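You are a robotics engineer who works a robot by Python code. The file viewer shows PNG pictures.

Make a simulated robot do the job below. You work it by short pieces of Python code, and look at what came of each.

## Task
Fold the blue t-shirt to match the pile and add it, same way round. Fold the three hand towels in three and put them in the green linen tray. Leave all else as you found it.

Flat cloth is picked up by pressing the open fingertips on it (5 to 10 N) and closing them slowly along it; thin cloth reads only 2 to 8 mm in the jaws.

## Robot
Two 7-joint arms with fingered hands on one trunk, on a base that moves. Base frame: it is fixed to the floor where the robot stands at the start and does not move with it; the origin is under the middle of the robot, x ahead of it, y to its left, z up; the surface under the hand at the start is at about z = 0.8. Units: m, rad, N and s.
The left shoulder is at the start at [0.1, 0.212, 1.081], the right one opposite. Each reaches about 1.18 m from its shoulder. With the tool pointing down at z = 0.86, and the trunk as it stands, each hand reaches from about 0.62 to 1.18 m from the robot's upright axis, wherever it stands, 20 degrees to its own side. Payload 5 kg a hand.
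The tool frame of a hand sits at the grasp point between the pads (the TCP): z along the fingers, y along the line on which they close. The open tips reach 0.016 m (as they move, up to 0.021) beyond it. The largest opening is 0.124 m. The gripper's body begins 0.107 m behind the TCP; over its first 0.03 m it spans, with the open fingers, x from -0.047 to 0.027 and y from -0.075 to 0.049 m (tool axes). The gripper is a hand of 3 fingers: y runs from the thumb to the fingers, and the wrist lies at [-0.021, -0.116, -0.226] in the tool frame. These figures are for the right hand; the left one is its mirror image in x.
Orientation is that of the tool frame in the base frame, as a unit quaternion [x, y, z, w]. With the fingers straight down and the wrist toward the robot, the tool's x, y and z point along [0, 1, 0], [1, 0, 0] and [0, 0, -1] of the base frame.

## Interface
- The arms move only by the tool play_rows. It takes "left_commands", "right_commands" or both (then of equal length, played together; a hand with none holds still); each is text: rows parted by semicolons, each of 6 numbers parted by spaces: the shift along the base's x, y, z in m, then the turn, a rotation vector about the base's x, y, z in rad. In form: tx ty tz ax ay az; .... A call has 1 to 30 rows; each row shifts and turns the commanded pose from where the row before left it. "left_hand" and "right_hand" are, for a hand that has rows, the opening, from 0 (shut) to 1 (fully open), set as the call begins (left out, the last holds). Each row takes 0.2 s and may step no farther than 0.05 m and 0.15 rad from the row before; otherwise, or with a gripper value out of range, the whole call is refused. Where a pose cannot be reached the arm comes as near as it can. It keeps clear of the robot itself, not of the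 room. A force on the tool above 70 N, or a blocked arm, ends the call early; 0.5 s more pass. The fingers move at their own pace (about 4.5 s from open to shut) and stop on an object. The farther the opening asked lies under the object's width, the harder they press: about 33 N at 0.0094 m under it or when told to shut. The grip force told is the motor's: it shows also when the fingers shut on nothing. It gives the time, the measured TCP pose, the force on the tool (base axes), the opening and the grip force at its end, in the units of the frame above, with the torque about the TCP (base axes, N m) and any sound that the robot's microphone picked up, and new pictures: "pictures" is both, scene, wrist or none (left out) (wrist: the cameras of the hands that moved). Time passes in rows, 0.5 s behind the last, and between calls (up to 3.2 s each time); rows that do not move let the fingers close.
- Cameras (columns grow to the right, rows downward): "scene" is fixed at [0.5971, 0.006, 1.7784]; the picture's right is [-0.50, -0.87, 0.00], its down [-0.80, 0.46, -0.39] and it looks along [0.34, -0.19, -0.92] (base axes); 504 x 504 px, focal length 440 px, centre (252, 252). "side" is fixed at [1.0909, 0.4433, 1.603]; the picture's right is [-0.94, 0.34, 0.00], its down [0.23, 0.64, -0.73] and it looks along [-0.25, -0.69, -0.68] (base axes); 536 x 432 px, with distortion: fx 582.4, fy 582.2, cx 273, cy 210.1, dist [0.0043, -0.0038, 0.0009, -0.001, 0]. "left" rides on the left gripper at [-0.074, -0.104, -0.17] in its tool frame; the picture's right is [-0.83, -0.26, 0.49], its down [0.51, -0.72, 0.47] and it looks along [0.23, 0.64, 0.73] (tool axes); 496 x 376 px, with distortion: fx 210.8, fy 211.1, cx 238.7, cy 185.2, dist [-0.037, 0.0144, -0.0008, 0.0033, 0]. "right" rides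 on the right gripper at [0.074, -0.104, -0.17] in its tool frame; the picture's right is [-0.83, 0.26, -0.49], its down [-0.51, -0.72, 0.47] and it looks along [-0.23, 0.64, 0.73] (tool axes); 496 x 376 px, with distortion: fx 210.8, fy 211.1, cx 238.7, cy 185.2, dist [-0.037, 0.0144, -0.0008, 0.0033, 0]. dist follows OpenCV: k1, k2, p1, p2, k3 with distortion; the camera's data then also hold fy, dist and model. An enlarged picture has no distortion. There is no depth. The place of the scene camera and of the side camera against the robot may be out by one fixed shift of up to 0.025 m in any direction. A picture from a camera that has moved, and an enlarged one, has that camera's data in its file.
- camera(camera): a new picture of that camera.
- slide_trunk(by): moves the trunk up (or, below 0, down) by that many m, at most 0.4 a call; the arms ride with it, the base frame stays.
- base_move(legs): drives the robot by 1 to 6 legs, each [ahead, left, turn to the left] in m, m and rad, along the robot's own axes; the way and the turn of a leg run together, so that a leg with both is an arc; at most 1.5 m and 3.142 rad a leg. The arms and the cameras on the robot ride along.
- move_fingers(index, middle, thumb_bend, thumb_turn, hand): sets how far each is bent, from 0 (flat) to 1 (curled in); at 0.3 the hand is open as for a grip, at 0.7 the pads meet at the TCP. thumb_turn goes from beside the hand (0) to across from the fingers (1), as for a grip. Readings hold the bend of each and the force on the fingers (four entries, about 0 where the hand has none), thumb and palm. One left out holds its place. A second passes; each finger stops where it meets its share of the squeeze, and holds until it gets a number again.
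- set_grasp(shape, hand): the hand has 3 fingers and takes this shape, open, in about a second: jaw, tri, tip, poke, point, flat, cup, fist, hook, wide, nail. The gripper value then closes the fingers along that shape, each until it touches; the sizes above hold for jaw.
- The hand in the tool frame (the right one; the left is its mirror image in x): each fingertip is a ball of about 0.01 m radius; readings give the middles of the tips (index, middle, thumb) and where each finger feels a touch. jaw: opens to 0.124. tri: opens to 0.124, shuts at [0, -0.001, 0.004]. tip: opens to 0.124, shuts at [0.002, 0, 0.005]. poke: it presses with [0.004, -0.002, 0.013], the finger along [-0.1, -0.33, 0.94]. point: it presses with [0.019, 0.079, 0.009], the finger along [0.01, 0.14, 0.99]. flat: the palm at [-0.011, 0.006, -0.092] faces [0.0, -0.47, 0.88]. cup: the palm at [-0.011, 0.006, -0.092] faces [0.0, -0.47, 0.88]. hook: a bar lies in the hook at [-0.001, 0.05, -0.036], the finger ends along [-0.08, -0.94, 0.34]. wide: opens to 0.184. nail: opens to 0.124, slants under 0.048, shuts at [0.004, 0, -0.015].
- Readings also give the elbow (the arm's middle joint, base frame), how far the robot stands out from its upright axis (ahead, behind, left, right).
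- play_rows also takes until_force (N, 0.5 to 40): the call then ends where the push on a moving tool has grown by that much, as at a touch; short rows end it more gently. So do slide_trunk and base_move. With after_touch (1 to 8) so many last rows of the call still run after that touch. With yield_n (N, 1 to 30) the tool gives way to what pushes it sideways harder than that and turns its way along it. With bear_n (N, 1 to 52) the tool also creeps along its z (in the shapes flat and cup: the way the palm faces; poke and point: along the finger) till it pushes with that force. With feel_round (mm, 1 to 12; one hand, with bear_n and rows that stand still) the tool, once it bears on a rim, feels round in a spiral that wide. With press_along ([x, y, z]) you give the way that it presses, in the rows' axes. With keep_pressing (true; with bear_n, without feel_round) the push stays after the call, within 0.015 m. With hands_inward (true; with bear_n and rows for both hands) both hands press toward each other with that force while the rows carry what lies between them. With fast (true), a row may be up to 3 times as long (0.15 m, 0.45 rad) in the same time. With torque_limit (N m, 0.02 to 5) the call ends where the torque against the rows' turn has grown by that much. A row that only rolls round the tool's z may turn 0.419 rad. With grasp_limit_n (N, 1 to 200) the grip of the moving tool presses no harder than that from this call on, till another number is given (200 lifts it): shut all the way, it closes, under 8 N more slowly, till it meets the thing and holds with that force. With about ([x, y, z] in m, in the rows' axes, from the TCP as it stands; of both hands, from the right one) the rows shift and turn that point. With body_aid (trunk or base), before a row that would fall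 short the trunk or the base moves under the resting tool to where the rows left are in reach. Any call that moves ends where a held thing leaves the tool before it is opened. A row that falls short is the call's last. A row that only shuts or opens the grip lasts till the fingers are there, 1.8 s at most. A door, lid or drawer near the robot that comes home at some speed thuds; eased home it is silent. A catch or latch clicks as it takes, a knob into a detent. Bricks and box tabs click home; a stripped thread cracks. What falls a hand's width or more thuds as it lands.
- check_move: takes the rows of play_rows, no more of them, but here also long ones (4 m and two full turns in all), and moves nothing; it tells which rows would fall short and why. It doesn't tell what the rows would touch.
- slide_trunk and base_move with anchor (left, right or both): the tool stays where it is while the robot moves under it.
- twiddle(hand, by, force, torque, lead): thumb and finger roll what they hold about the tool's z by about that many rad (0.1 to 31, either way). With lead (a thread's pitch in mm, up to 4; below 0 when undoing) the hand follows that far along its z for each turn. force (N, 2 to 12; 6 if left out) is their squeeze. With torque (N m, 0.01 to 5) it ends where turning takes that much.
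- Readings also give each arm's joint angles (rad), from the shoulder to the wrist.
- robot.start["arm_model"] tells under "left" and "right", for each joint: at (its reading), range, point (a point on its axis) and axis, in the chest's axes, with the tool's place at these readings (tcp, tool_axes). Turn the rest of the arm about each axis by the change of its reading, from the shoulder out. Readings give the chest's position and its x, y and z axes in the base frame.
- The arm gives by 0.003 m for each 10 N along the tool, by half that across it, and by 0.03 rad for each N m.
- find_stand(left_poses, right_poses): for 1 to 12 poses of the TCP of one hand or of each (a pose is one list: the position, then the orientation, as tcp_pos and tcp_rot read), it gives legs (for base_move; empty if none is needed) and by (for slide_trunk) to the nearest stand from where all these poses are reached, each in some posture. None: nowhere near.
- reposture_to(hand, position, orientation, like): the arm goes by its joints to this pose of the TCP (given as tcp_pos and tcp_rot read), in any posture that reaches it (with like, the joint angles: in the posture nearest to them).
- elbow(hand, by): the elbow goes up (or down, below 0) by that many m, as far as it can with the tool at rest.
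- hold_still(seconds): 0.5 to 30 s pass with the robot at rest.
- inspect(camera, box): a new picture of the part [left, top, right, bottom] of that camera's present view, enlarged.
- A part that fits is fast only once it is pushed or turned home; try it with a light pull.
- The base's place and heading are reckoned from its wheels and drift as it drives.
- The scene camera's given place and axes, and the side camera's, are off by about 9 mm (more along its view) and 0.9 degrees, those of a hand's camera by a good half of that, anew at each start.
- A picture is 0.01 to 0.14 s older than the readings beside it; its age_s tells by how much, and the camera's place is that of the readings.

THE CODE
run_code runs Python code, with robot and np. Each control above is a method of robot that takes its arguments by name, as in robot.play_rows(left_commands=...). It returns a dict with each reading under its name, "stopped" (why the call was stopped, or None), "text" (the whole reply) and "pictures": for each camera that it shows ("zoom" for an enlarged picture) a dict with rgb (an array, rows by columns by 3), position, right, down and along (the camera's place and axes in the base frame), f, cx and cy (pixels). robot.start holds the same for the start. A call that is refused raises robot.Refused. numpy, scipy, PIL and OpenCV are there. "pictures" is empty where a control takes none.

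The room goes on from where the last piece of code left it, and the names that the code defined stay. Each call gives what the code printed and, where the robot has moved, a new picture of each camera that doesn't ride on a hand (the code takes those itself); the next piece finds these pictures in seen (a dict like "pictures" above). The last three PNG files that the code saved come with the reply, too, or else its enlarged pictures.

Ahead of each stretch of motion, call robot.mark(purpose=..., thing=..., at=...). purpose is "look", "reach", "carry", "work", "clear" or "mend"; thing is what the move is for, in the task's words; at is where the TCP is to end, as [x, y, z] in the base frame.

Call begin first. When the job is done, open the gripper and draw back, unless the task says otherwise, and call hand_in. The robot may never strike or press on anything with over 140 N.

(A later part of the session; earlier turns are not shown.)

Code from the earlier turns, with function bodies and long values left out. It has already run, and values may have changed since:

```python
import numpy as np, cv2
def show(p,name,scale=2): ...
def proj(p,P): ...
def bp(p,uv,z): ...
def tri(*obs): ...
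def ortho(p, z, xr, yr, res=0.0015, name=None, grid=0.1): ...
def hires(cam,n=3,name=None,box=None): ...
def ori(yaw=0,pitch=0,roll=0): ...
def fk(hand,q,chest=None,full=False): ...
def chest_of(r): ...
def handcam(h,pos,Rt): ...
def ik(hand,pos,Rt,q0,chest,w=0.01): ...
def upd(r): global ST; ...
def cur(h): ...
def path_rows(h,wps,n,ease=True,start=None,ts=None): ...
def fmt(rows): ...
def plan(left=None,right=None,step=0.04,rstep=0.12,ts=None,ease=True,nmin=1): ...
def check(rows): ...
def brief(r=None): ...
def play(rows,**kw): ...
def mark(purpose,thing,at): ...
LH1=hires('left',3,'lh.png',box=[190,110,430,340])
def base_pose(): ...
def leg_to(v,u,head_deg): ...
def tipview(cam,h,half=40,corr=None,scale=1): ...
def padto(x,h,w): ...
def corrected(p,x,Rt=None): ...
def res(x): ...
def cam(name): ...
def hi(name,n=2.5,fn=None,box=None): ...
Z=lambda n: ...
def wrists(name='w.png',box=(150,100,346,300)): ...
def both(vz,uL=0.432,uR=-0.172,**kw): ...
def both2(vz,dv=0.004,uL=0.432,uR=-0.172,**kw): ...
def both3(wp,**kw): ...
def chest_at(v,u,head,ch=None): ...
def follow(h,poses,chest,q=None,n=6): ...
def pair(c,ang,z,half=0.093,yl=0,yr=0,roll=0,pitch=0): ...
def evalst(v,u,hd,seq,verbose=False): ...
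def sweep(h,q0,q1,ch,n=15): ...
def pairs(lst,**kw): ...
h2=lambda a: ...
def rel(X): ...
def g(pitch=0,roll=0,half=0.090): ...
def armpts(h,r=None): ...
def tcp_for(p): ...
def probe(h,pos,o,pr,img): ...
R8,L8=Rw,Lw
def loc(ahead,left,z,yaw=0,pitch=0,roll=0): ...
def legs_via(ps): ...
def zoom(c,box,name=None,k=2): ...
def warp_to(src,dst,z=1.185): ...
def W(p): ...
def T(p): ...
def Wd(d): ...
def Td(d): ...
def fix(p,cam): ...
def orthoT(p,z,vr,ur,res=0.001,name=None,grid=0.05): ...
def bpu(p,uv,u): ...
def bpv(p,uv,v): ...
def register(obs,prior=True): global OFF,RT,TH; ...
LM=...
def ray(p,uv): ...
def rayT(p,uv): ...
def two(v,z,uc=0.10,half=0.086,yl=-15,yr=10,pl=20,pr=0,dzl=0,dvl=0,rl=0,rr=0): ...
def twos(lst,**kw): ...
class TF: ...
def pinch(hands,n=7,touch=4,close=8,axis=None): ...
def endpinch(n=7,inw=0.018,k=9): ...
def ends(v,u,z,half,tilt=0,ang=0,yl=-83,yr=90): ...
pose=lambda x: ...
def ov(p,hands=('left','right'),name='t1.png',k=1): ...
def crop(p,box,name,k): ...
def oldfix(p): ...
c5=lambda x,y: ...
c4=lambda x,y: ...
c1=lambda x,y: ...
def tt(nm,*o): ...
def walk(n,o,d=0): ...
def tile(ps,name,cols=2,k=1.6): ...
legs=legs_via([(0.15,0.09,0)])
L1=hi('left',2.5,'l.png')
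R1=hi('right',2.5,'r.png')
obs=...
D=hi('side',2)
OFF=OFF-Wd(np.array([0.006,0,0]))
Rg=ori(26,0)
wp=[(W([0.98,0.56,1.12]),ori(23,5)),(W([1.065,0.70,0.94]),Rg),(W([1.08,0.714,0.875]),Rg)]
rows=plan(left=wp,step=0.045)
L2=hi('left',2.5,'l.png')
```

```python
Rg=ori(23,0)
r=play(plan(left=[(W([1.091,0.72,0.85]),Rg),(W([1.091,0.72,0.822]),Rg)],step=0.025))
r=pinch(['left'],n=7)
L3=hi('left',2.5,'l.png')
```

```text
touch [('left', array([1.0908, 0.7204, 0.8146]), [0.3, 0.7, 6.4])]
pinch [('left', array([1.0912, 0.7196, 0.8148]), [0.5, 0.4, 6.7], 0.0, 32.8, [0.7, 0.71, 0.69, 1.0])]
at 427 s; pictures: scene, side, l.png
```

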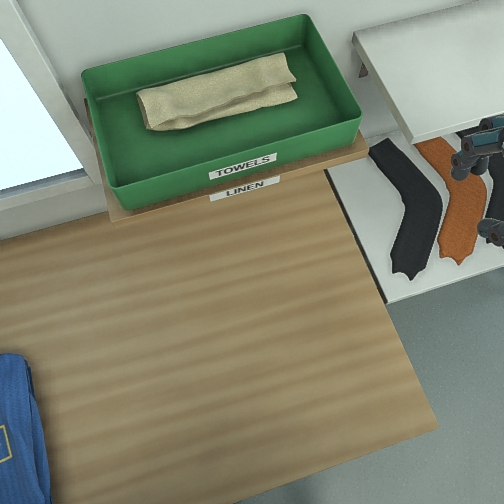

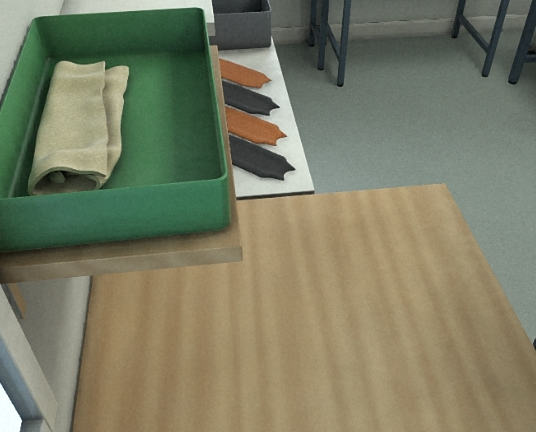

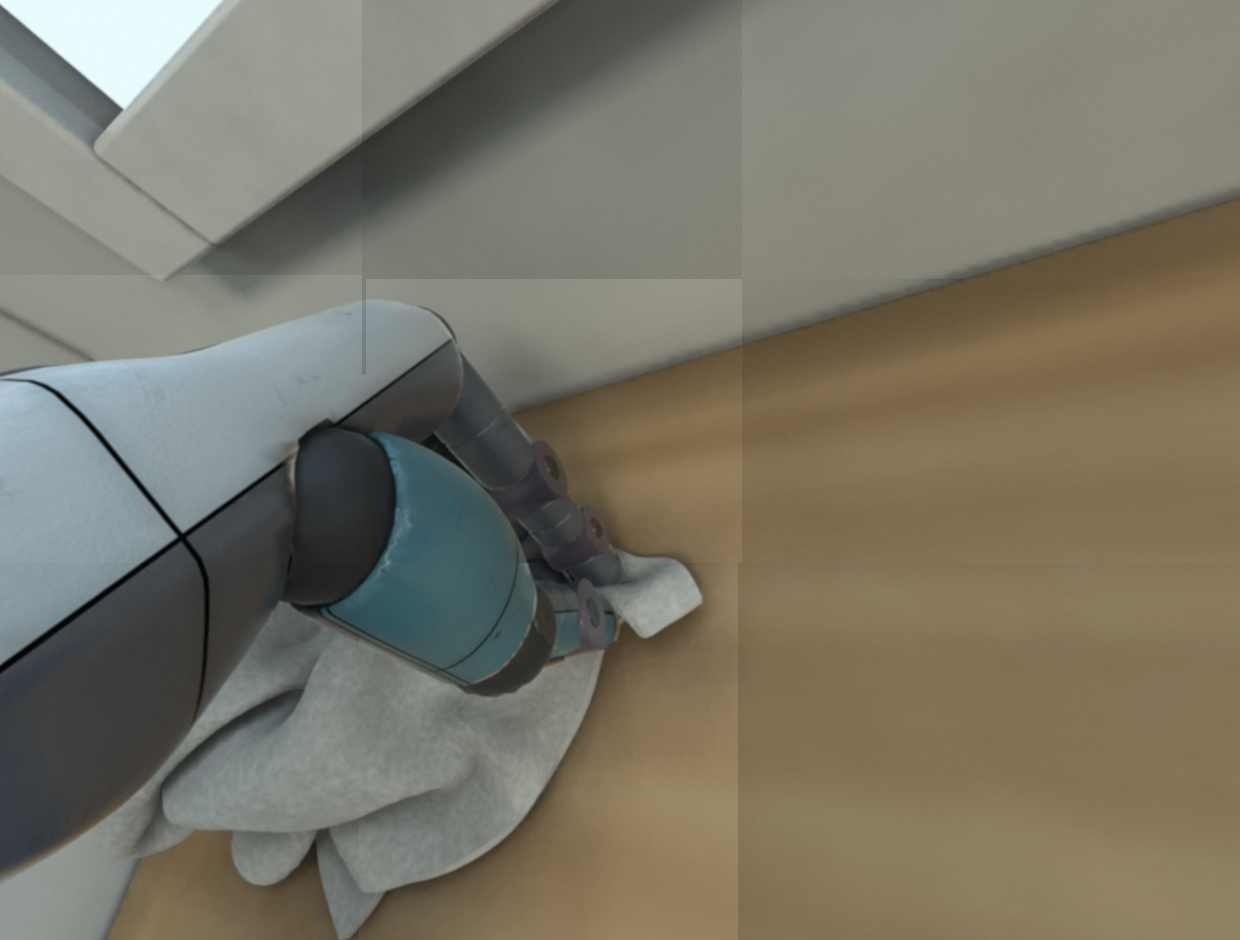

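```python
wp=[(W([1.08,0.715,0.90]),ori(23,0)),(W([1.05,0.66,1.08]),ori(12,0)),(W([1.01,0.53,1.22]),ori(-15,0)),(W([0.92,0.42,1.235]),ori(-45,0))]
Rw=[(W([0.76,-0.17,1.34]),ori(0,14)),(W([0.77,-0.17,1.32]),ori(0,12,5)),(W([0.79,-0.16,1.28]),ori(0,8,15)),(W([0.80,-0.15,1.24]),ori(0,5,25))]
rows=plan(left=wp,step=0.035); print(len(rows['left']),check(rows)[:300])
mark('carry','white hand towel',W([0.70,0.17,1.21]))
r=play(rows); brief()
legs=legs_via([(-0.065,0.07,0)]); print(legs)
r=upd(robot.base_move(legs=legs)); brief(); print(base_pose())
R1=hi('right',2,'r.png'); L1=hi('left',2,'l.png')
```

```text
24 every row is in reach
left fingertips at the last pose, as now bent (base frame): [[1.055, 0.146, 1.225], [1.076, 0.156, 1.226], [1.054, 0.166, 1.226]]
t 432.4 stopped: None
  left T [0.9197 0.4207 1.2306] yaw,roll,-pitch [-44.9   0.1  -0.3] F [-0.6, 0.0, -0.8] w 0.0 g 33.1 elbowT [0.5  0.73 1.28]
  right T [ 0.7536 -0.1742  1.3498] yaw,roll,-pitch [ -1.7  -0.  -15.1] F [-0.1, 0.0, 0.1] w 0.049 g 0.0 elbowT [ 0.37 -0.54  1.38]
[[-0.24061553961109128, -0.05238144681356139, 0.008418720112223]]
t 434.9 stopped: None
  left T [0.6762 0.3776 1.23  ] yaw,roll,-pitch [-44.5   0.2  -0.2] F [-0.6, 0.0, -0.5] w 0.0 g 32.7 elbowT [0.26 0.68 1.28]
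  right T [ 0.515  -0.2187  1.3495] yaw,roll,-pitch [ -1.1   0.  -15.1] F [-0.3, 0.0, 0.1] w 0.049 g 0.0 elbowT [ 0.13 -0.59  1.38]
(array([-0.0708,  0.0707]), np.float64(-0.3677655723061159))
at 439 s; pictures: scene, side, r.png, l.png
```

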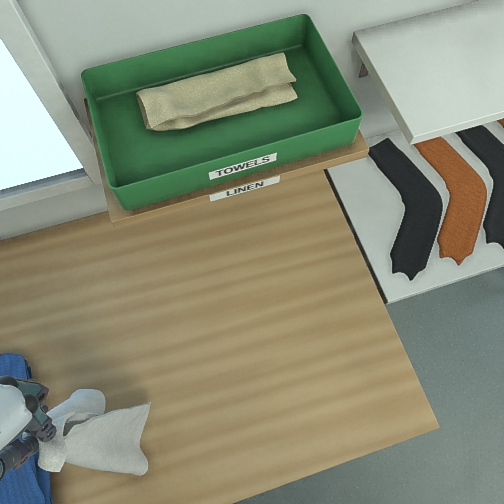

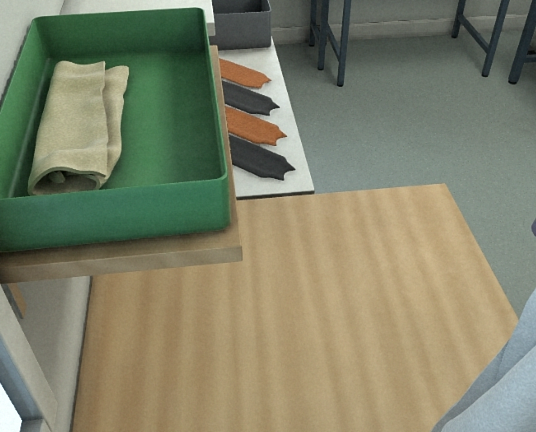

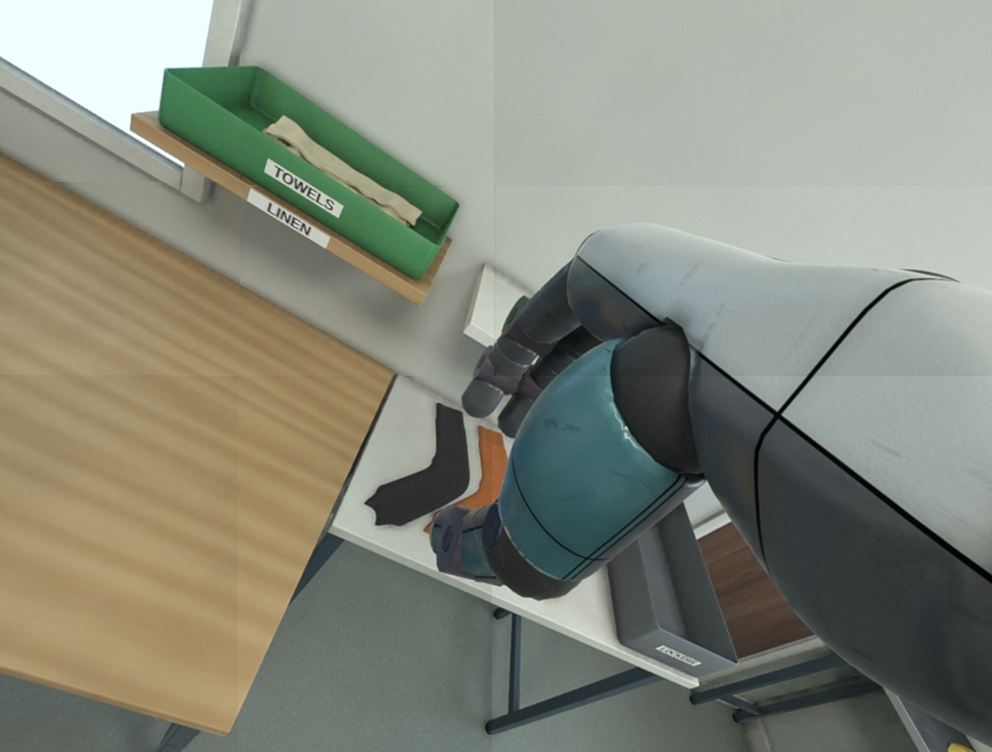

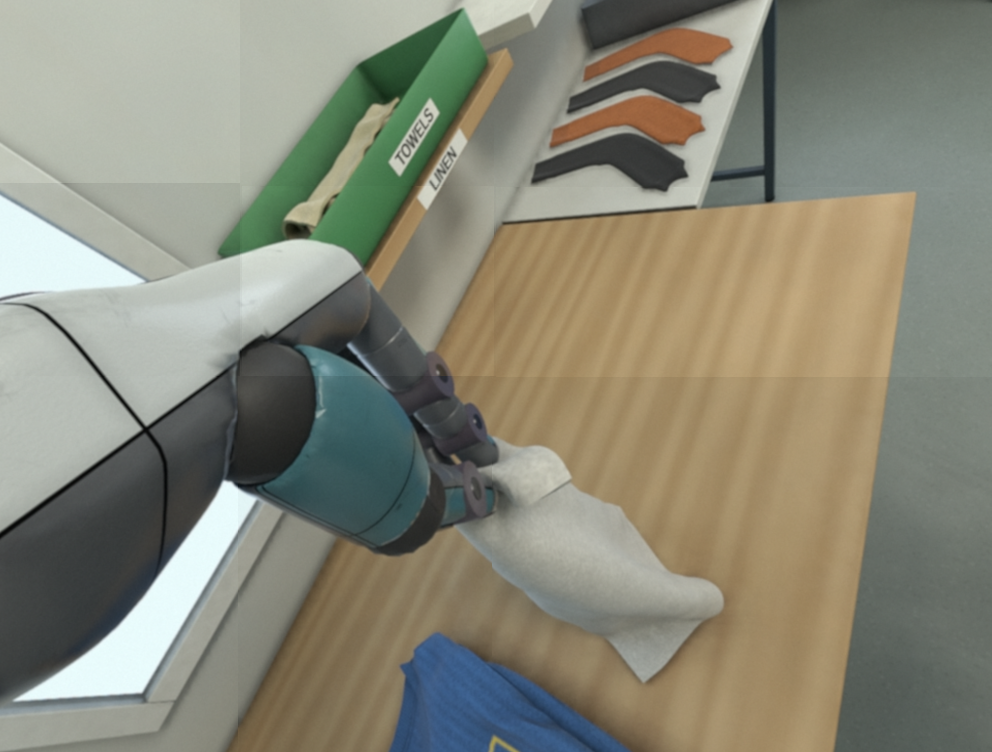

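```python
obs=[(R1,np.array([132,113.]),LM['lshelf FL']),(R1,np.array([423,290.]),LM['lshelf FR']),(R1,np.array([393,374.]),LM['table BR']),(R1,np.array([231,734.]),LM['table FR']),(L1,np.array([915,193.]),LM['table FR']),(L1,np.array([503,225.]),LM['table BR'])]
register(obs); brief()
Sz=zoom('scene',[10,350,170,500],'sz.png',2)
Lz=zoom('left',[210,190,390,360],'lz.png',2)
```

```text
reg 0.4 [ 0.0008 -0.0078] res mm [  1.   3.   3.  14.  -6. -10.  -9.  -0.   1.  -2. -11.  -4.]
t 434.9 stopped: None
  left T [0.6755 0.3796 1.23  ] yaw,roll,-pitch [-44.9   0.2  -0.2] F [-0.6, 0.0, -0.5] w 0.0 g 32.7 elbowT [0.26 0.69 1.28]
  right T [ 0.5101 -0.2155  1.3495] yaw,roll,-pitch [ -1.5   0.  -15.1] F [-0.3, 0.0, 0.1] w 0.049 g 0.0 elbowT [ 0.12 -0.58  1.38]
at 440 s; pictures: sz.png, lz.png
```

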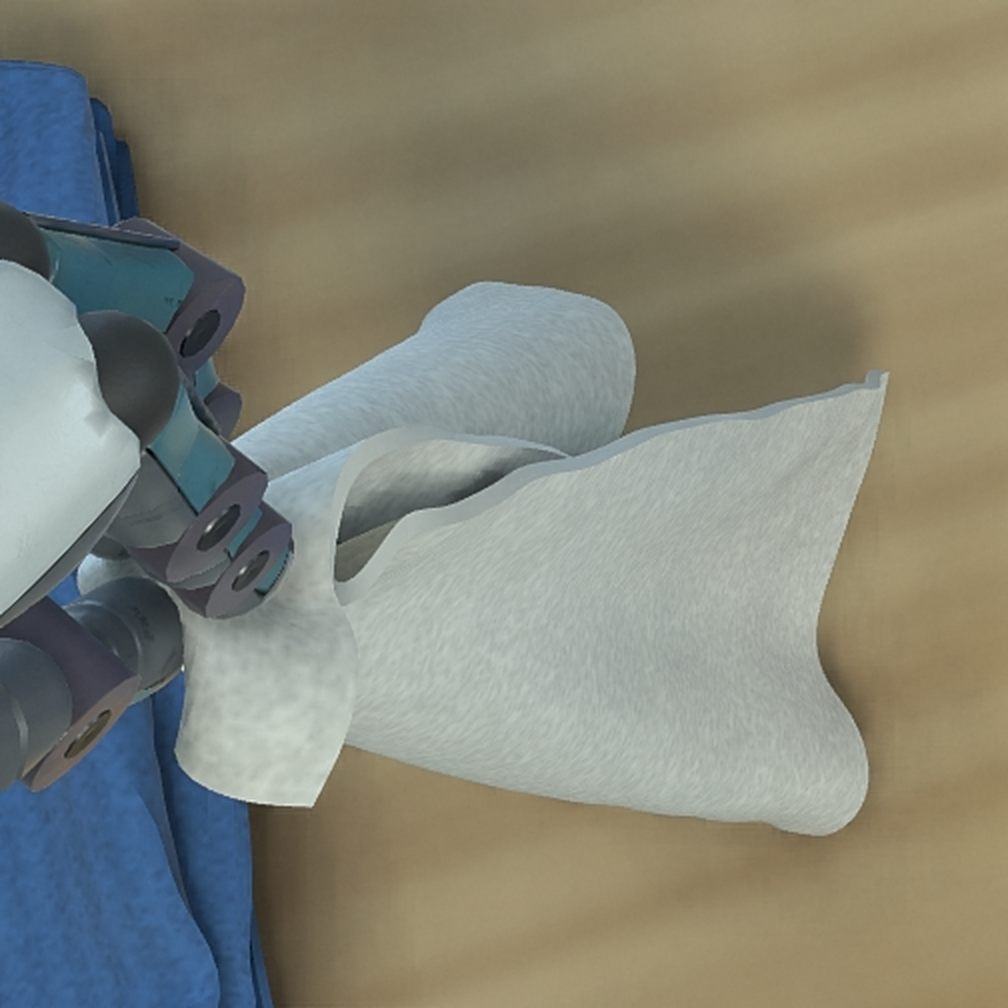

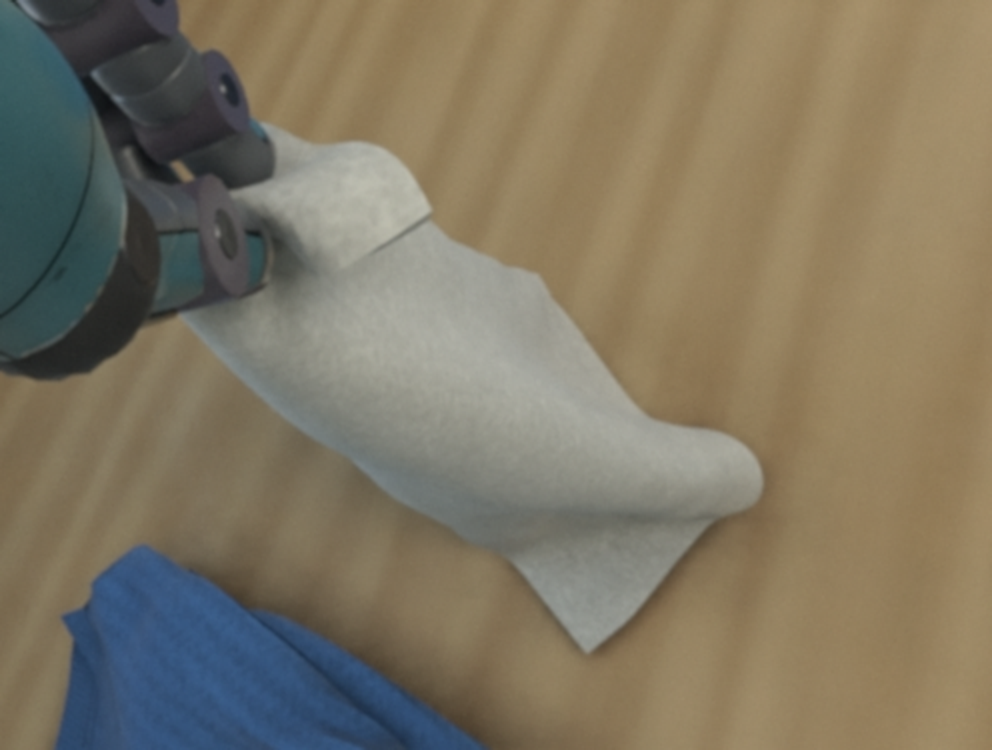

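```python
P=T(cur('left')[0])
B=tt('B',(Sz,h2(np.array([885,375.]))),(Lz,h2(np.array([540,275.])))); print((B-P).round(3),np.linalg.norm(B-P))
o,d=rayT(Lz,h2(np.array([588,653.])))
for t in (0.5,0.53,0.56): X=o+t*d; print('C',(X-P).round(3),round(np.linalg.norm(X-P),3))
for nm,uv in (('lobe near',(850,800)),('lobe far',(620,330)),('A edge',(570,455)),('mid',(818,650))):
    o,d=rayT(Sz,h2(np.array(uv,float)))
    print(nm,[((o+d*(z-o[2])/d[2])-P).round(3).tolist() for z in (1.1,1.0,0.95)])
```

```text
B [0.7108 0.3186 0.8454] [0.0004, 0.0004]
[ 0.035 -0.061 -0.385] 0.39100043478236696
C [-0.048  0.089 -0.322] 0.337
C [-0.044  0.094 -0.351] 0.366
C [-0.039  0.098 -0.38 ] 0.395
lobe near [[-0.082, -0.083, -0.13], [-0.081, -0.06, -0.23], [-0.081, -0.048, -0.28]]
lobe far [[0.031, -0.055, -0.13], [0.048, -0.027, -0.23], [0.057, -0.013, -0.28]]
A edge [[0.007, -0.038, -0.13], [0.022, -0.008, -0.23], [0.029, 0.007, -0.28]]
mid [[-0.05, -0.083, -0.13], [-0.045, -0.06, -0.23], [-0.042, -0.048, -0.28]]
at 440 s; pictures: none, as the robot has not moved
```

```python
C=T(bp(Lz,h2(np.array([588,653.])),0.803)); print(C,np.linalg.norm(C-P))
rows=plan(left=[(W([0.68,0.32,1.32]),ori(-52,0)),(W([0.70,0.17,1.345]),ori(-65,0))],right=[(W([0.58,-0.18,1.22]),ori(10,10,15)),(W([0.64,-0.12,1.08]),ori(15,5,40))],step=0.035)
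print(len(rows['left']),check(rows)[:300])
mark('carry','white hand towel',W([0.70,0.17,1.345]))
r=play(rows); brief()
S4=hi('scene',2,'s.png'); D4=hi('side',2,'d.png'); R4=hi('right',2,'r.png')
```

```text
[0.6437 0.4847 0.803 ] 0.4408894230158527
12 every row is in reach
left fingertips at the last pose, as now bent (base frame): [[0.772, -0.033, 1.341], [0.796, -0.03, 1.341], [0.778, -0.014, 1.342]]
right fingertips at the last pose, as now bent (base frame): [[0.677, -0.284, 1.084], [0.678, -0.301, 1.069], [0.609, -0.286, 1.075]]
t 443.0 stopped: None
  left T [0.6994 0.1705 1.3458] yaw,roll,-pitch [-64.8   0.3  -0.1] F [0.0, 0.1, -0.4] w 0.0 g 33.3 elbowT [0.4  0.54 1.34]
  right T [ 0.6397 -0.1196  1.08  ] yaw,roll,-pitch [15.3 39.8 -5. ] F [-0.3, -0.4, 0.6] w 0.049 g 0.0 elbowT [ 0.19 -0.56  1.27]
at 450 s; pictures: scene, side, s.png, d.png, r.png
```

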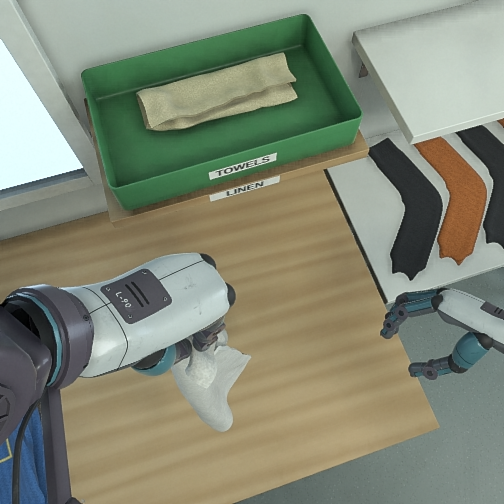

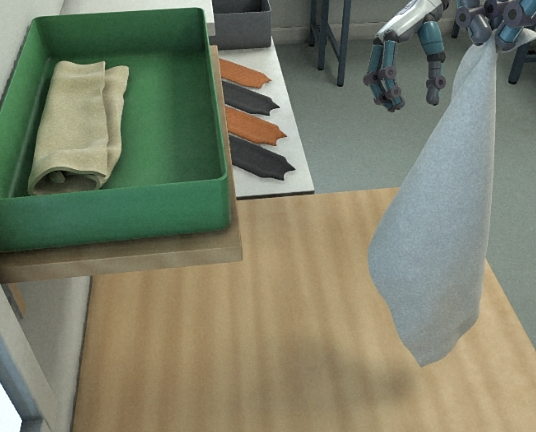

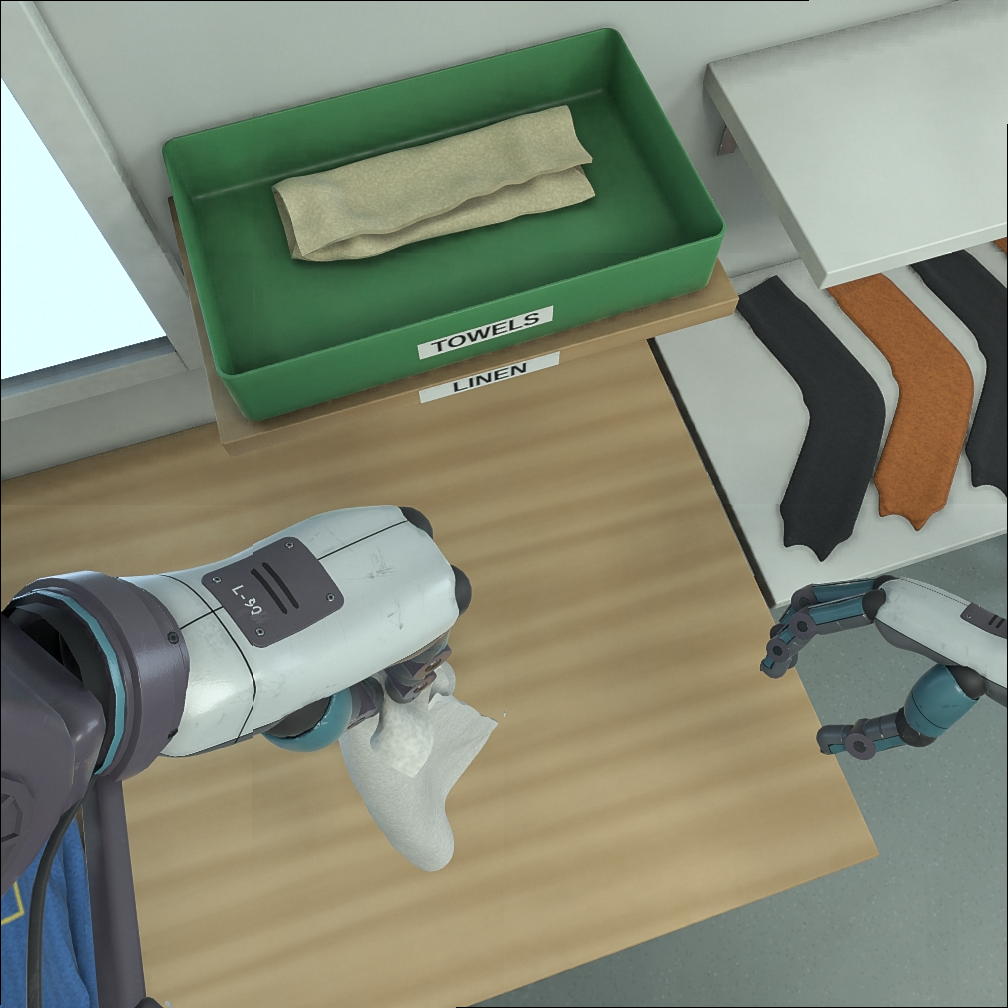

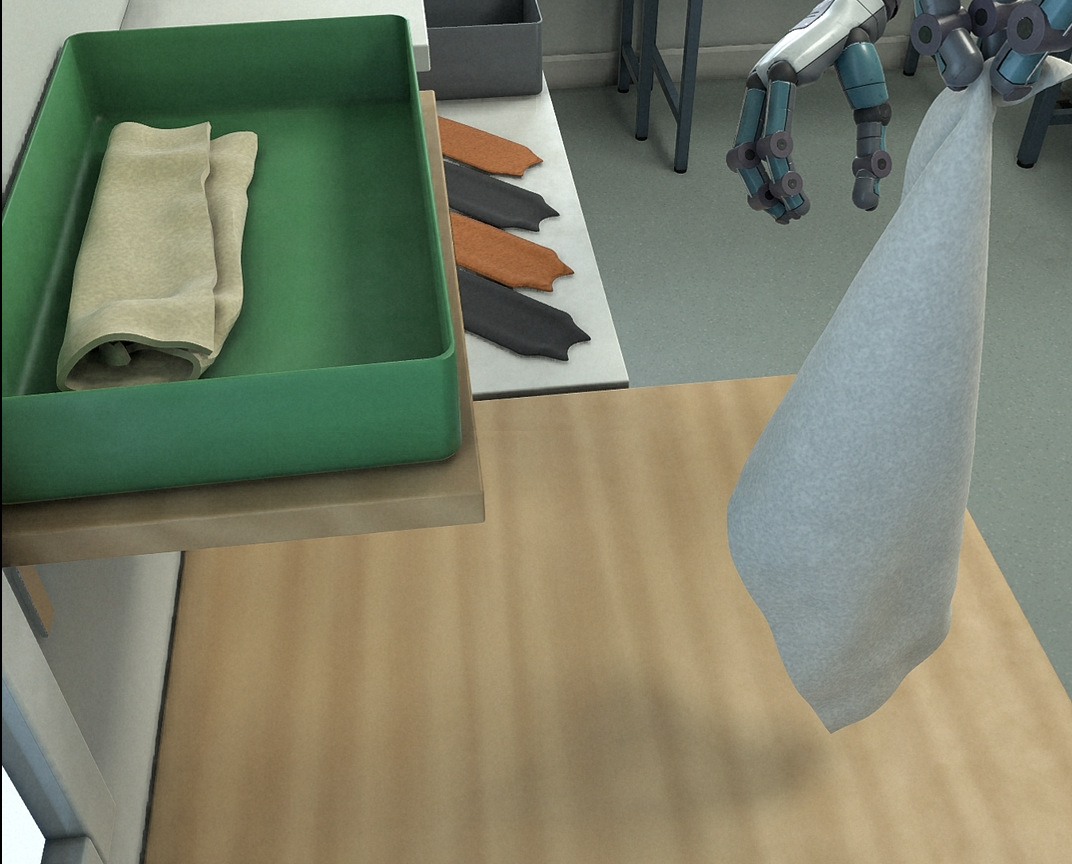

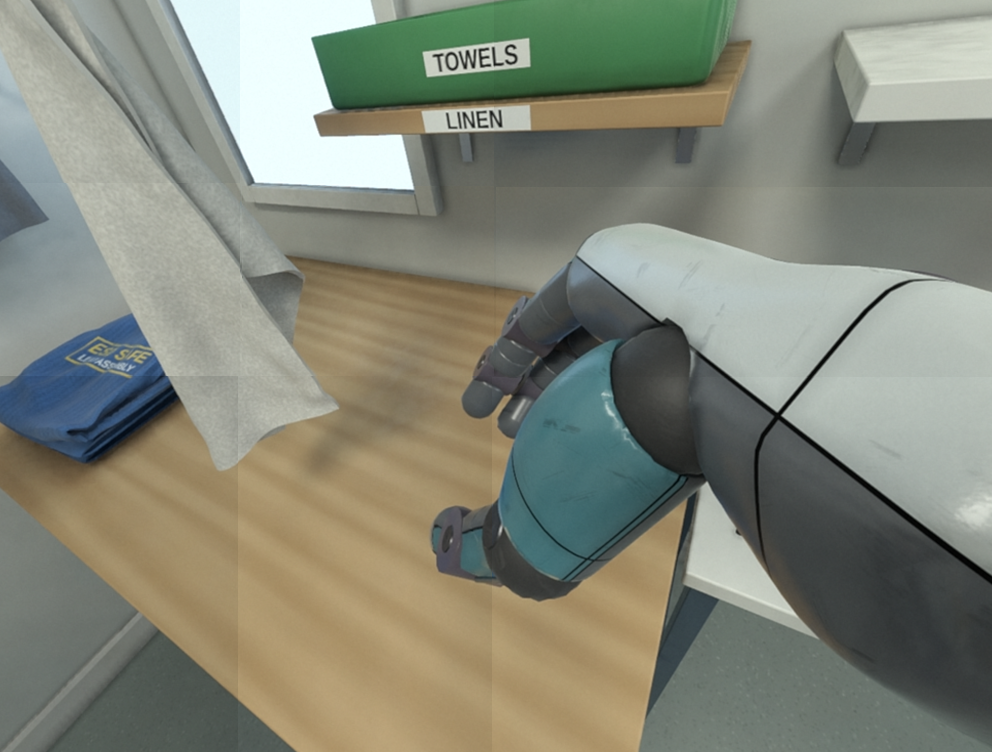

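```python
P=T(cur('left')[0])
B=tt('B',(R4,np.array([339,407.])),(S4,np.array([497,722.]))); print((B-P).round(3),np.linalg.norm(B-P))
o,d=rayT(D4,(831,733))
for z in (0.84,0.86,0.88,0.9): X=o+d*(z-o[2])/d[2]; print('C',X.round(3),round(np.linalg.norm(X-P),3),proj(R4,W(X)).round(0),proj(S4,W(X)).round(0))
Rz=zoom('right',[10,10,190,190],'rz.png',2)
Sz=zoom('scene',[160,310,280,440],'sz.png',2)
Lz=zoom('left',[200,170,400,370],'lz.png',2)
```

```text
B [0.7145 0.1087 0.9499] [0.0024, 0.0024]
[ 0.015 -0.062 -0.396] 0.40098261807714325
C [0.701 0.217 0.84 ] 0.508 [299. 451.] [402. 784.]
C [0.709 0.229 0.86 ] 0.489 [290. 434.] [386. 778.]
C [0.716 0.241 0.88 ] 0.471 [281. 417.] [369. 773.]
C [0.724 0.253 0.9  ] 0.454 [272. 400.] [352. 767.]
at 452 s; pictures: rz.png, sz.png, lz.png
```

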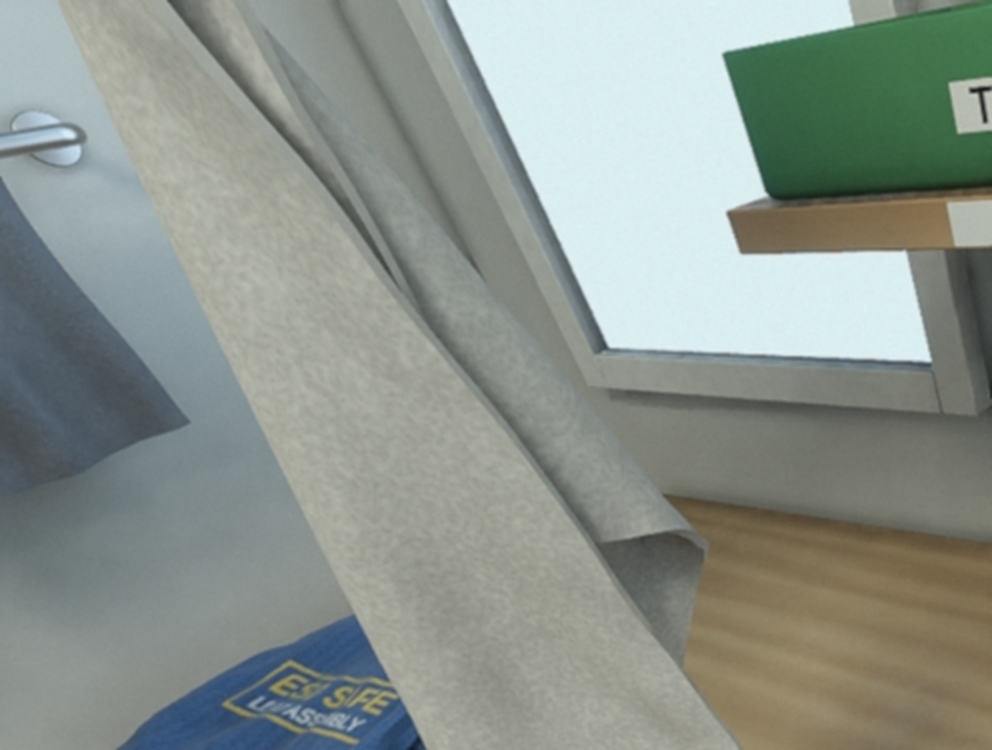

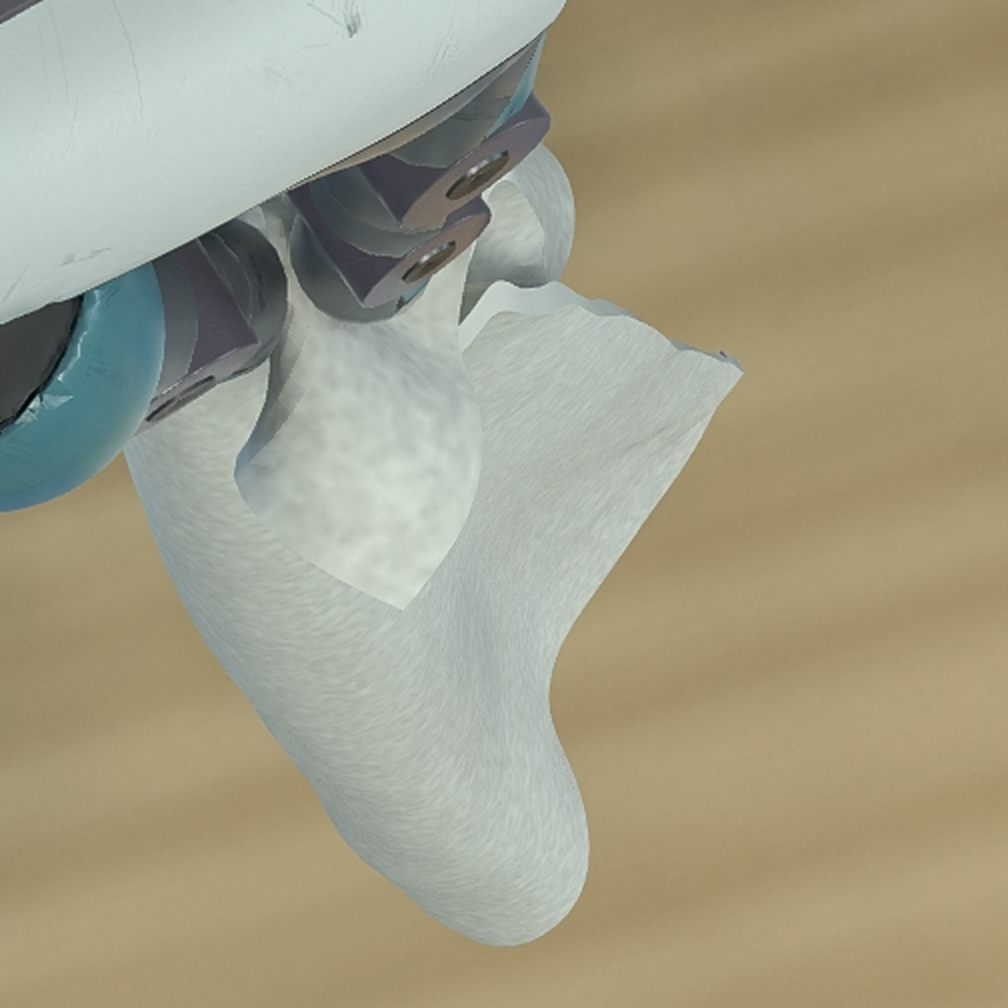

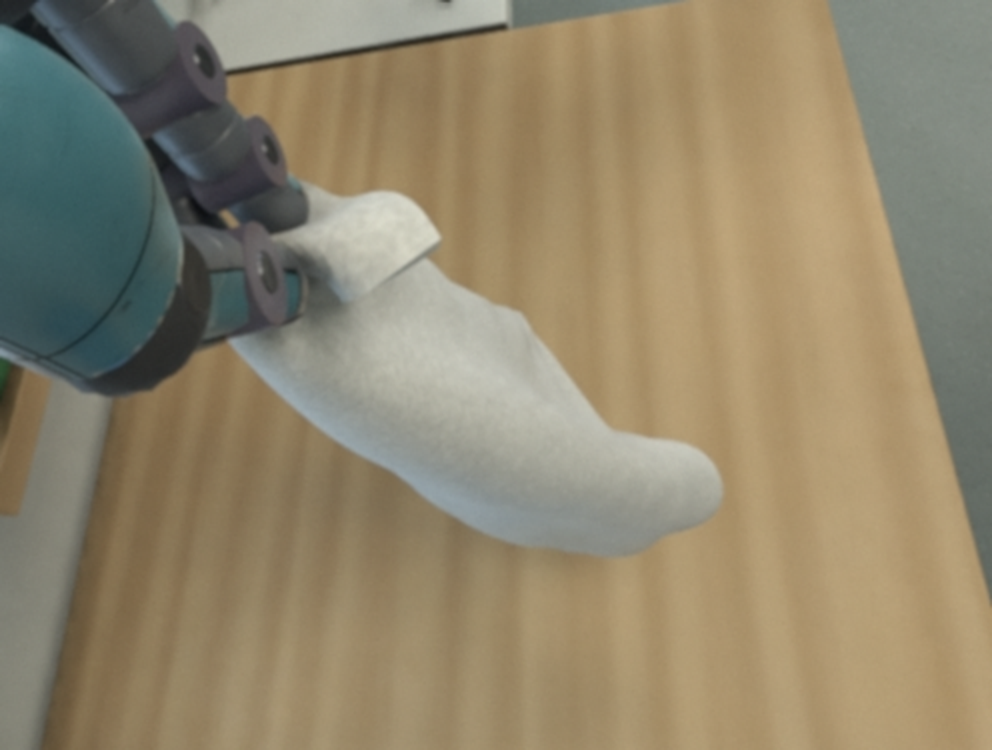

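```python
z=zoom('right',[0,60,84,124],'a.png',2)
crop(L1,(0,0,10,10),'b.png',1)
tile([L8],'b.png',cols=1,k=2.5)
show(LH1,'c.png',2)
```

```text
at 452 s; pictures: a.png, b.png, c.png
```

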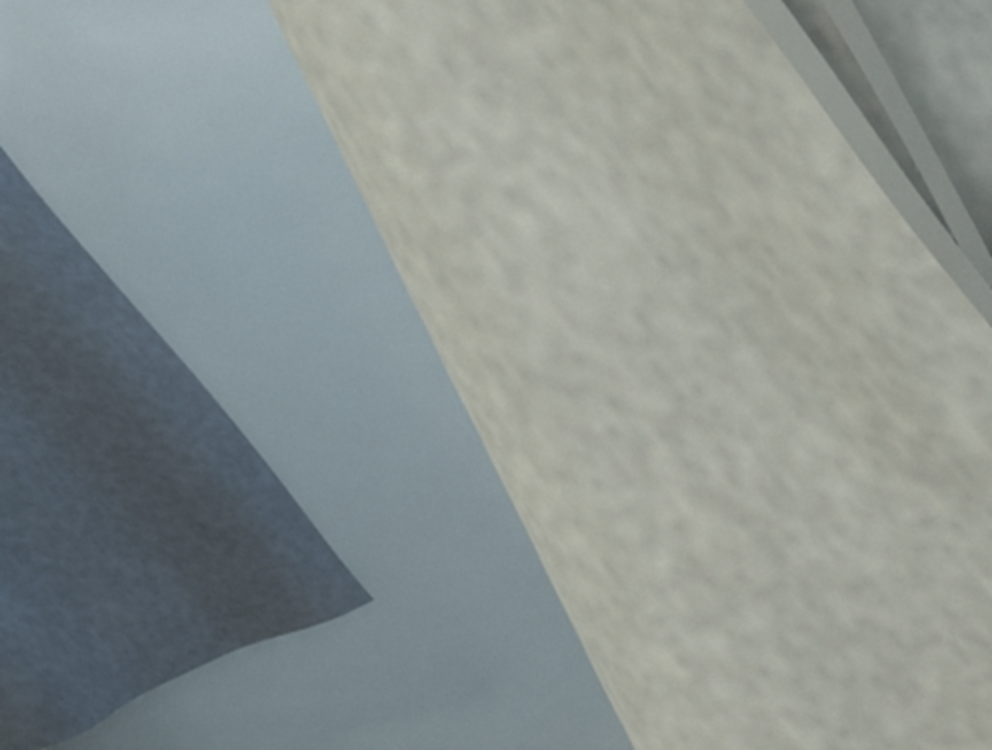

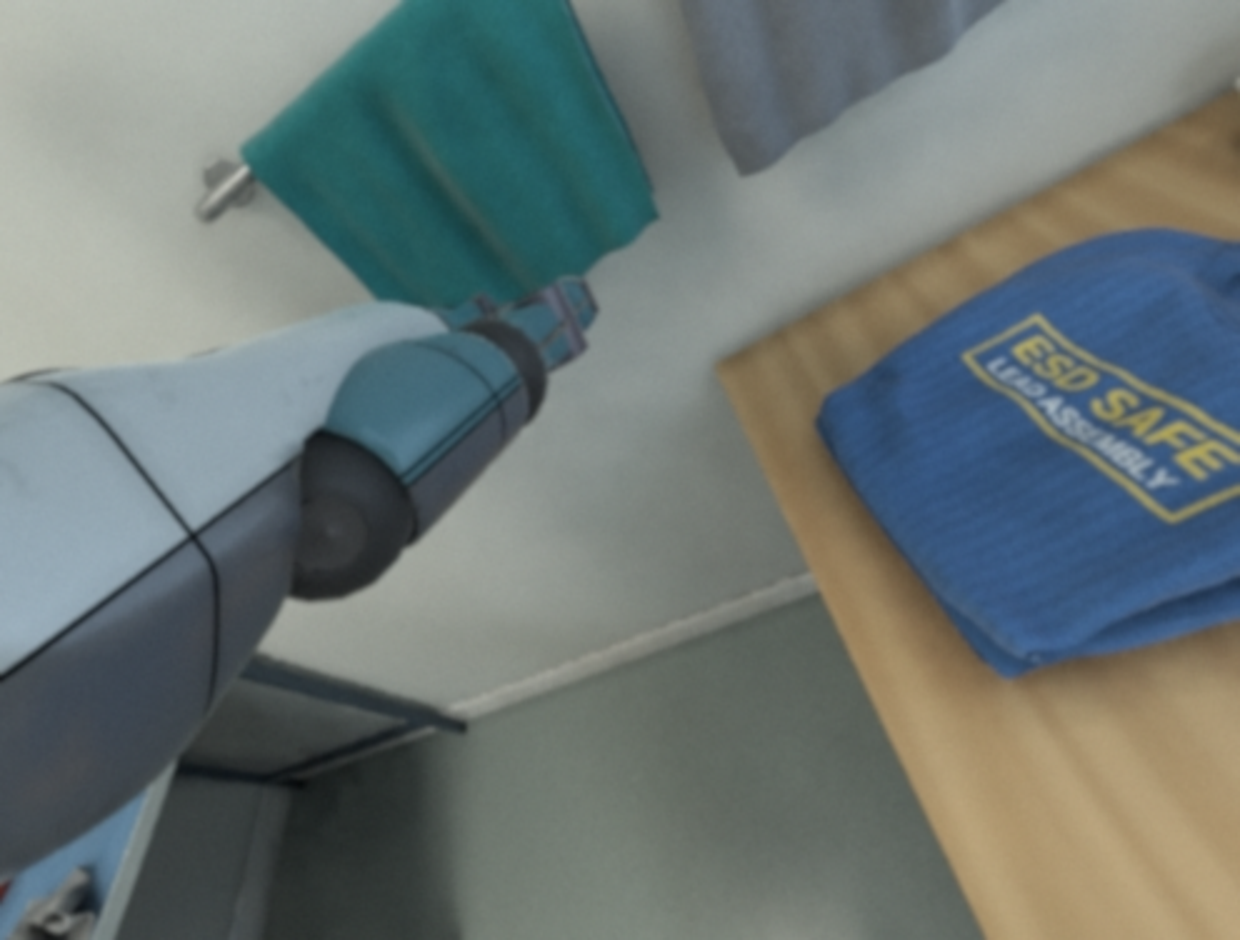

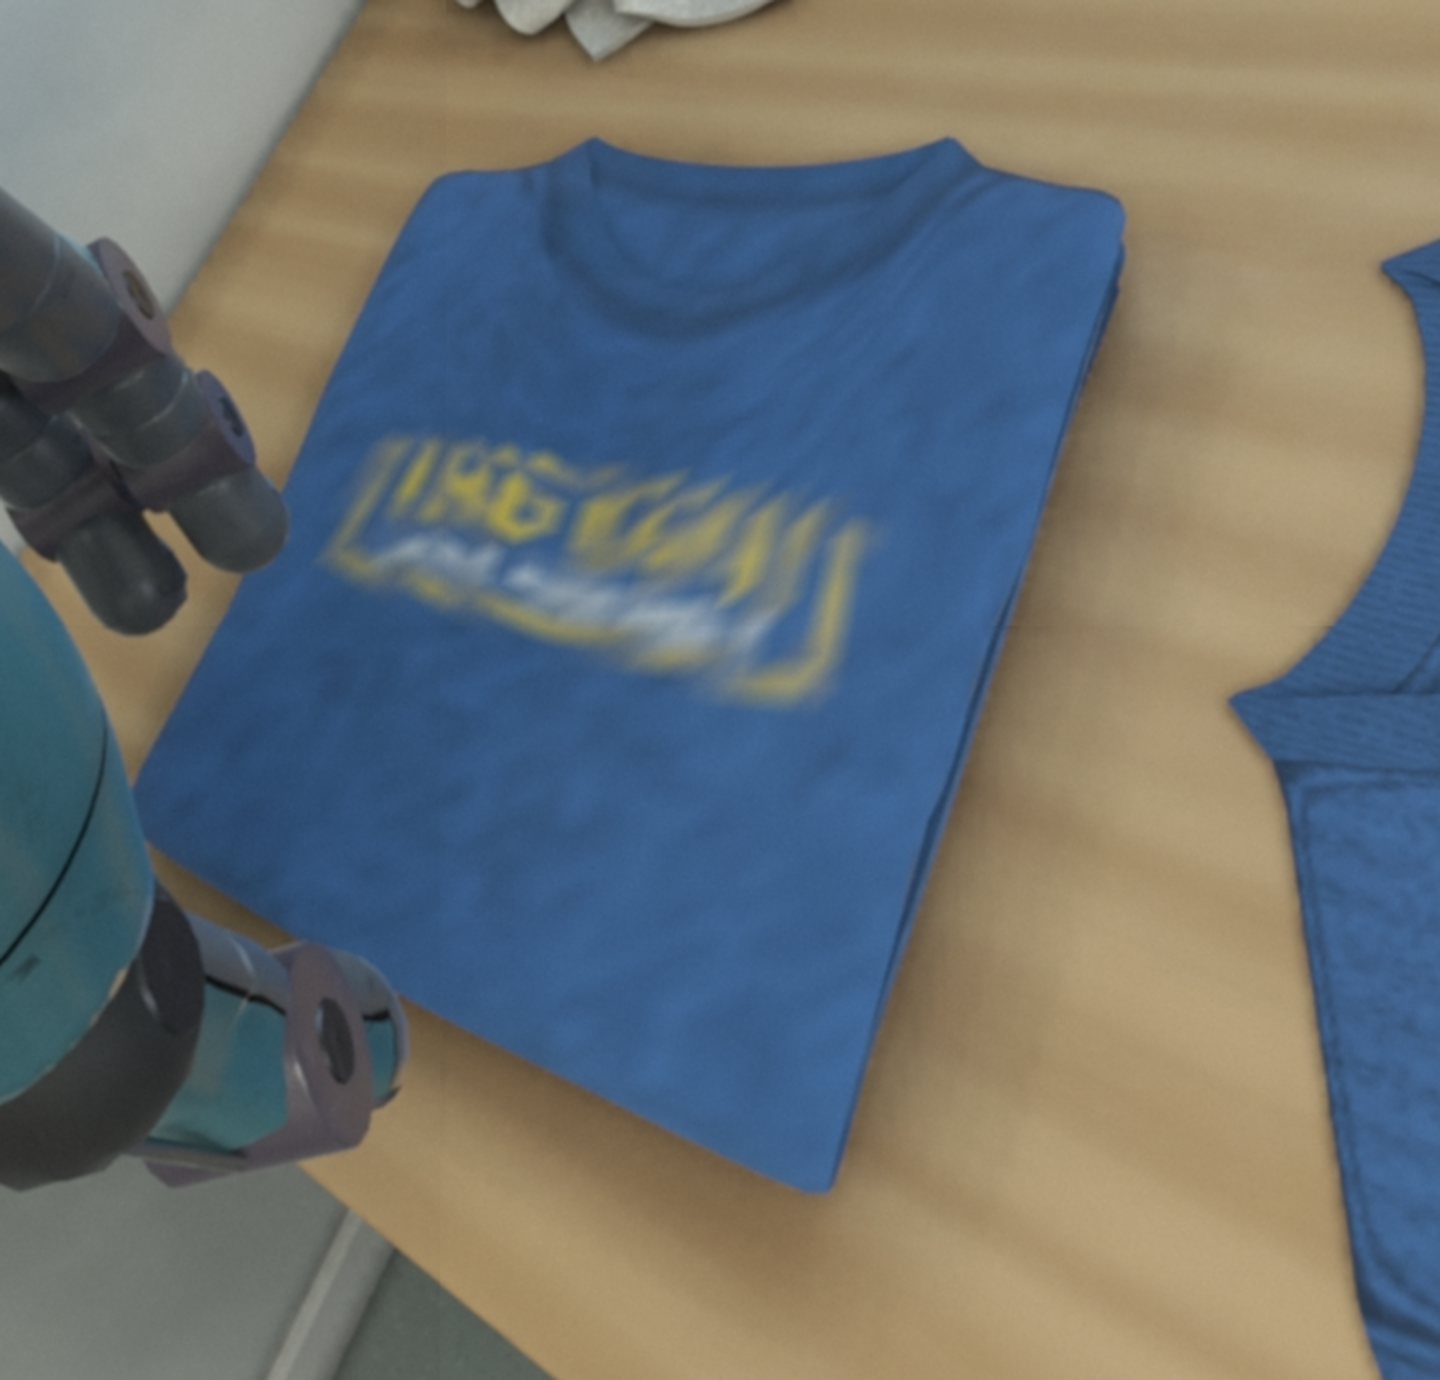

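```python
pts=[]
for uv,z in (((742,372),0.95),((690,450),0.948),((640,520),0.945),((560,650),0.94)):
    o,d=rayT(Sz,h2(np.array(uv,float))); X=o+d*(z-o[2])/d[2]; pts.append(X); print(X.round(3),proj(R4,W(X)).round(0))
for uv in ((318,385),(292,348),(265,312)):
    o,d=rayT(R4,uv); t=((np.array([0.715,0.12])-o[:2])@np.array([-0.55,0.83]))/(d[:2]@np.array([-0.55,0.83]))
    # long edge points, on the plane of the flap
    n=np.array([0.83,0.55,0]); t=((B-o)@n)/(d@n); X=o+t*d; print('edge',X.round(3),proj(Sz,W(X))*2)
```

```text
[0.716 0.104 0.95 ] [341. 408.]
[0.703 0.121 0.948] [321. 414.]
[0.692 0.137 0.945] [304. 419.]
[0.671 0.164 0.94 ] [273. 430.]
edge [0.711 0.114 0.985] [706.7689 381.4286]
edge [0.708 0.118 1.033] [687.2174 364.0471]
edge [0.705 0.122 1.074] [664.772  352.7796]
at 452 s; pictures: none, as the robot has not moved
```

```python
import inspect as _i
brief()
```

```text
t 443.0 stopped: None
  left T [0.6994 0.1705 1.3458] yaw,roll,-pitch [-64.8   0.3  -0.1] F [0.0, 0.1, -0.4] w 0.0 g 33.3 elbowT [0.4  0.54 1.34]
  right T [ 0.6397 -0.1196  1.08  ] yaw,roll,-pitch [15.3 39.8 -5. ] F [-0.3, -0.4, 0.6] w 0.049 g 0.0 elbowT [ 0.19 -0.56  1.27]
at 452 s; pictures: none, as the robot has not moved
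```

```python
SC=hi('scene',2.5); SD=hi('side',2.0); PR=cam('right'); PL=cam('left')
show(SC,'a.png',1); show(SD,'b.png',1); tile([PL,PR],'c.png')
print(SC['rgb'].shape,SD['rgb'].shape)
print(T(SC['position']),T(SD['position']))
```

```text
(1260, 1260, 3) (864, 1072, 3)
[0.5868 0.1358 1.7735] [0.9786 0.6564 1.585 ]
at 452 s; pictures: a.png, b.png, c.png
```

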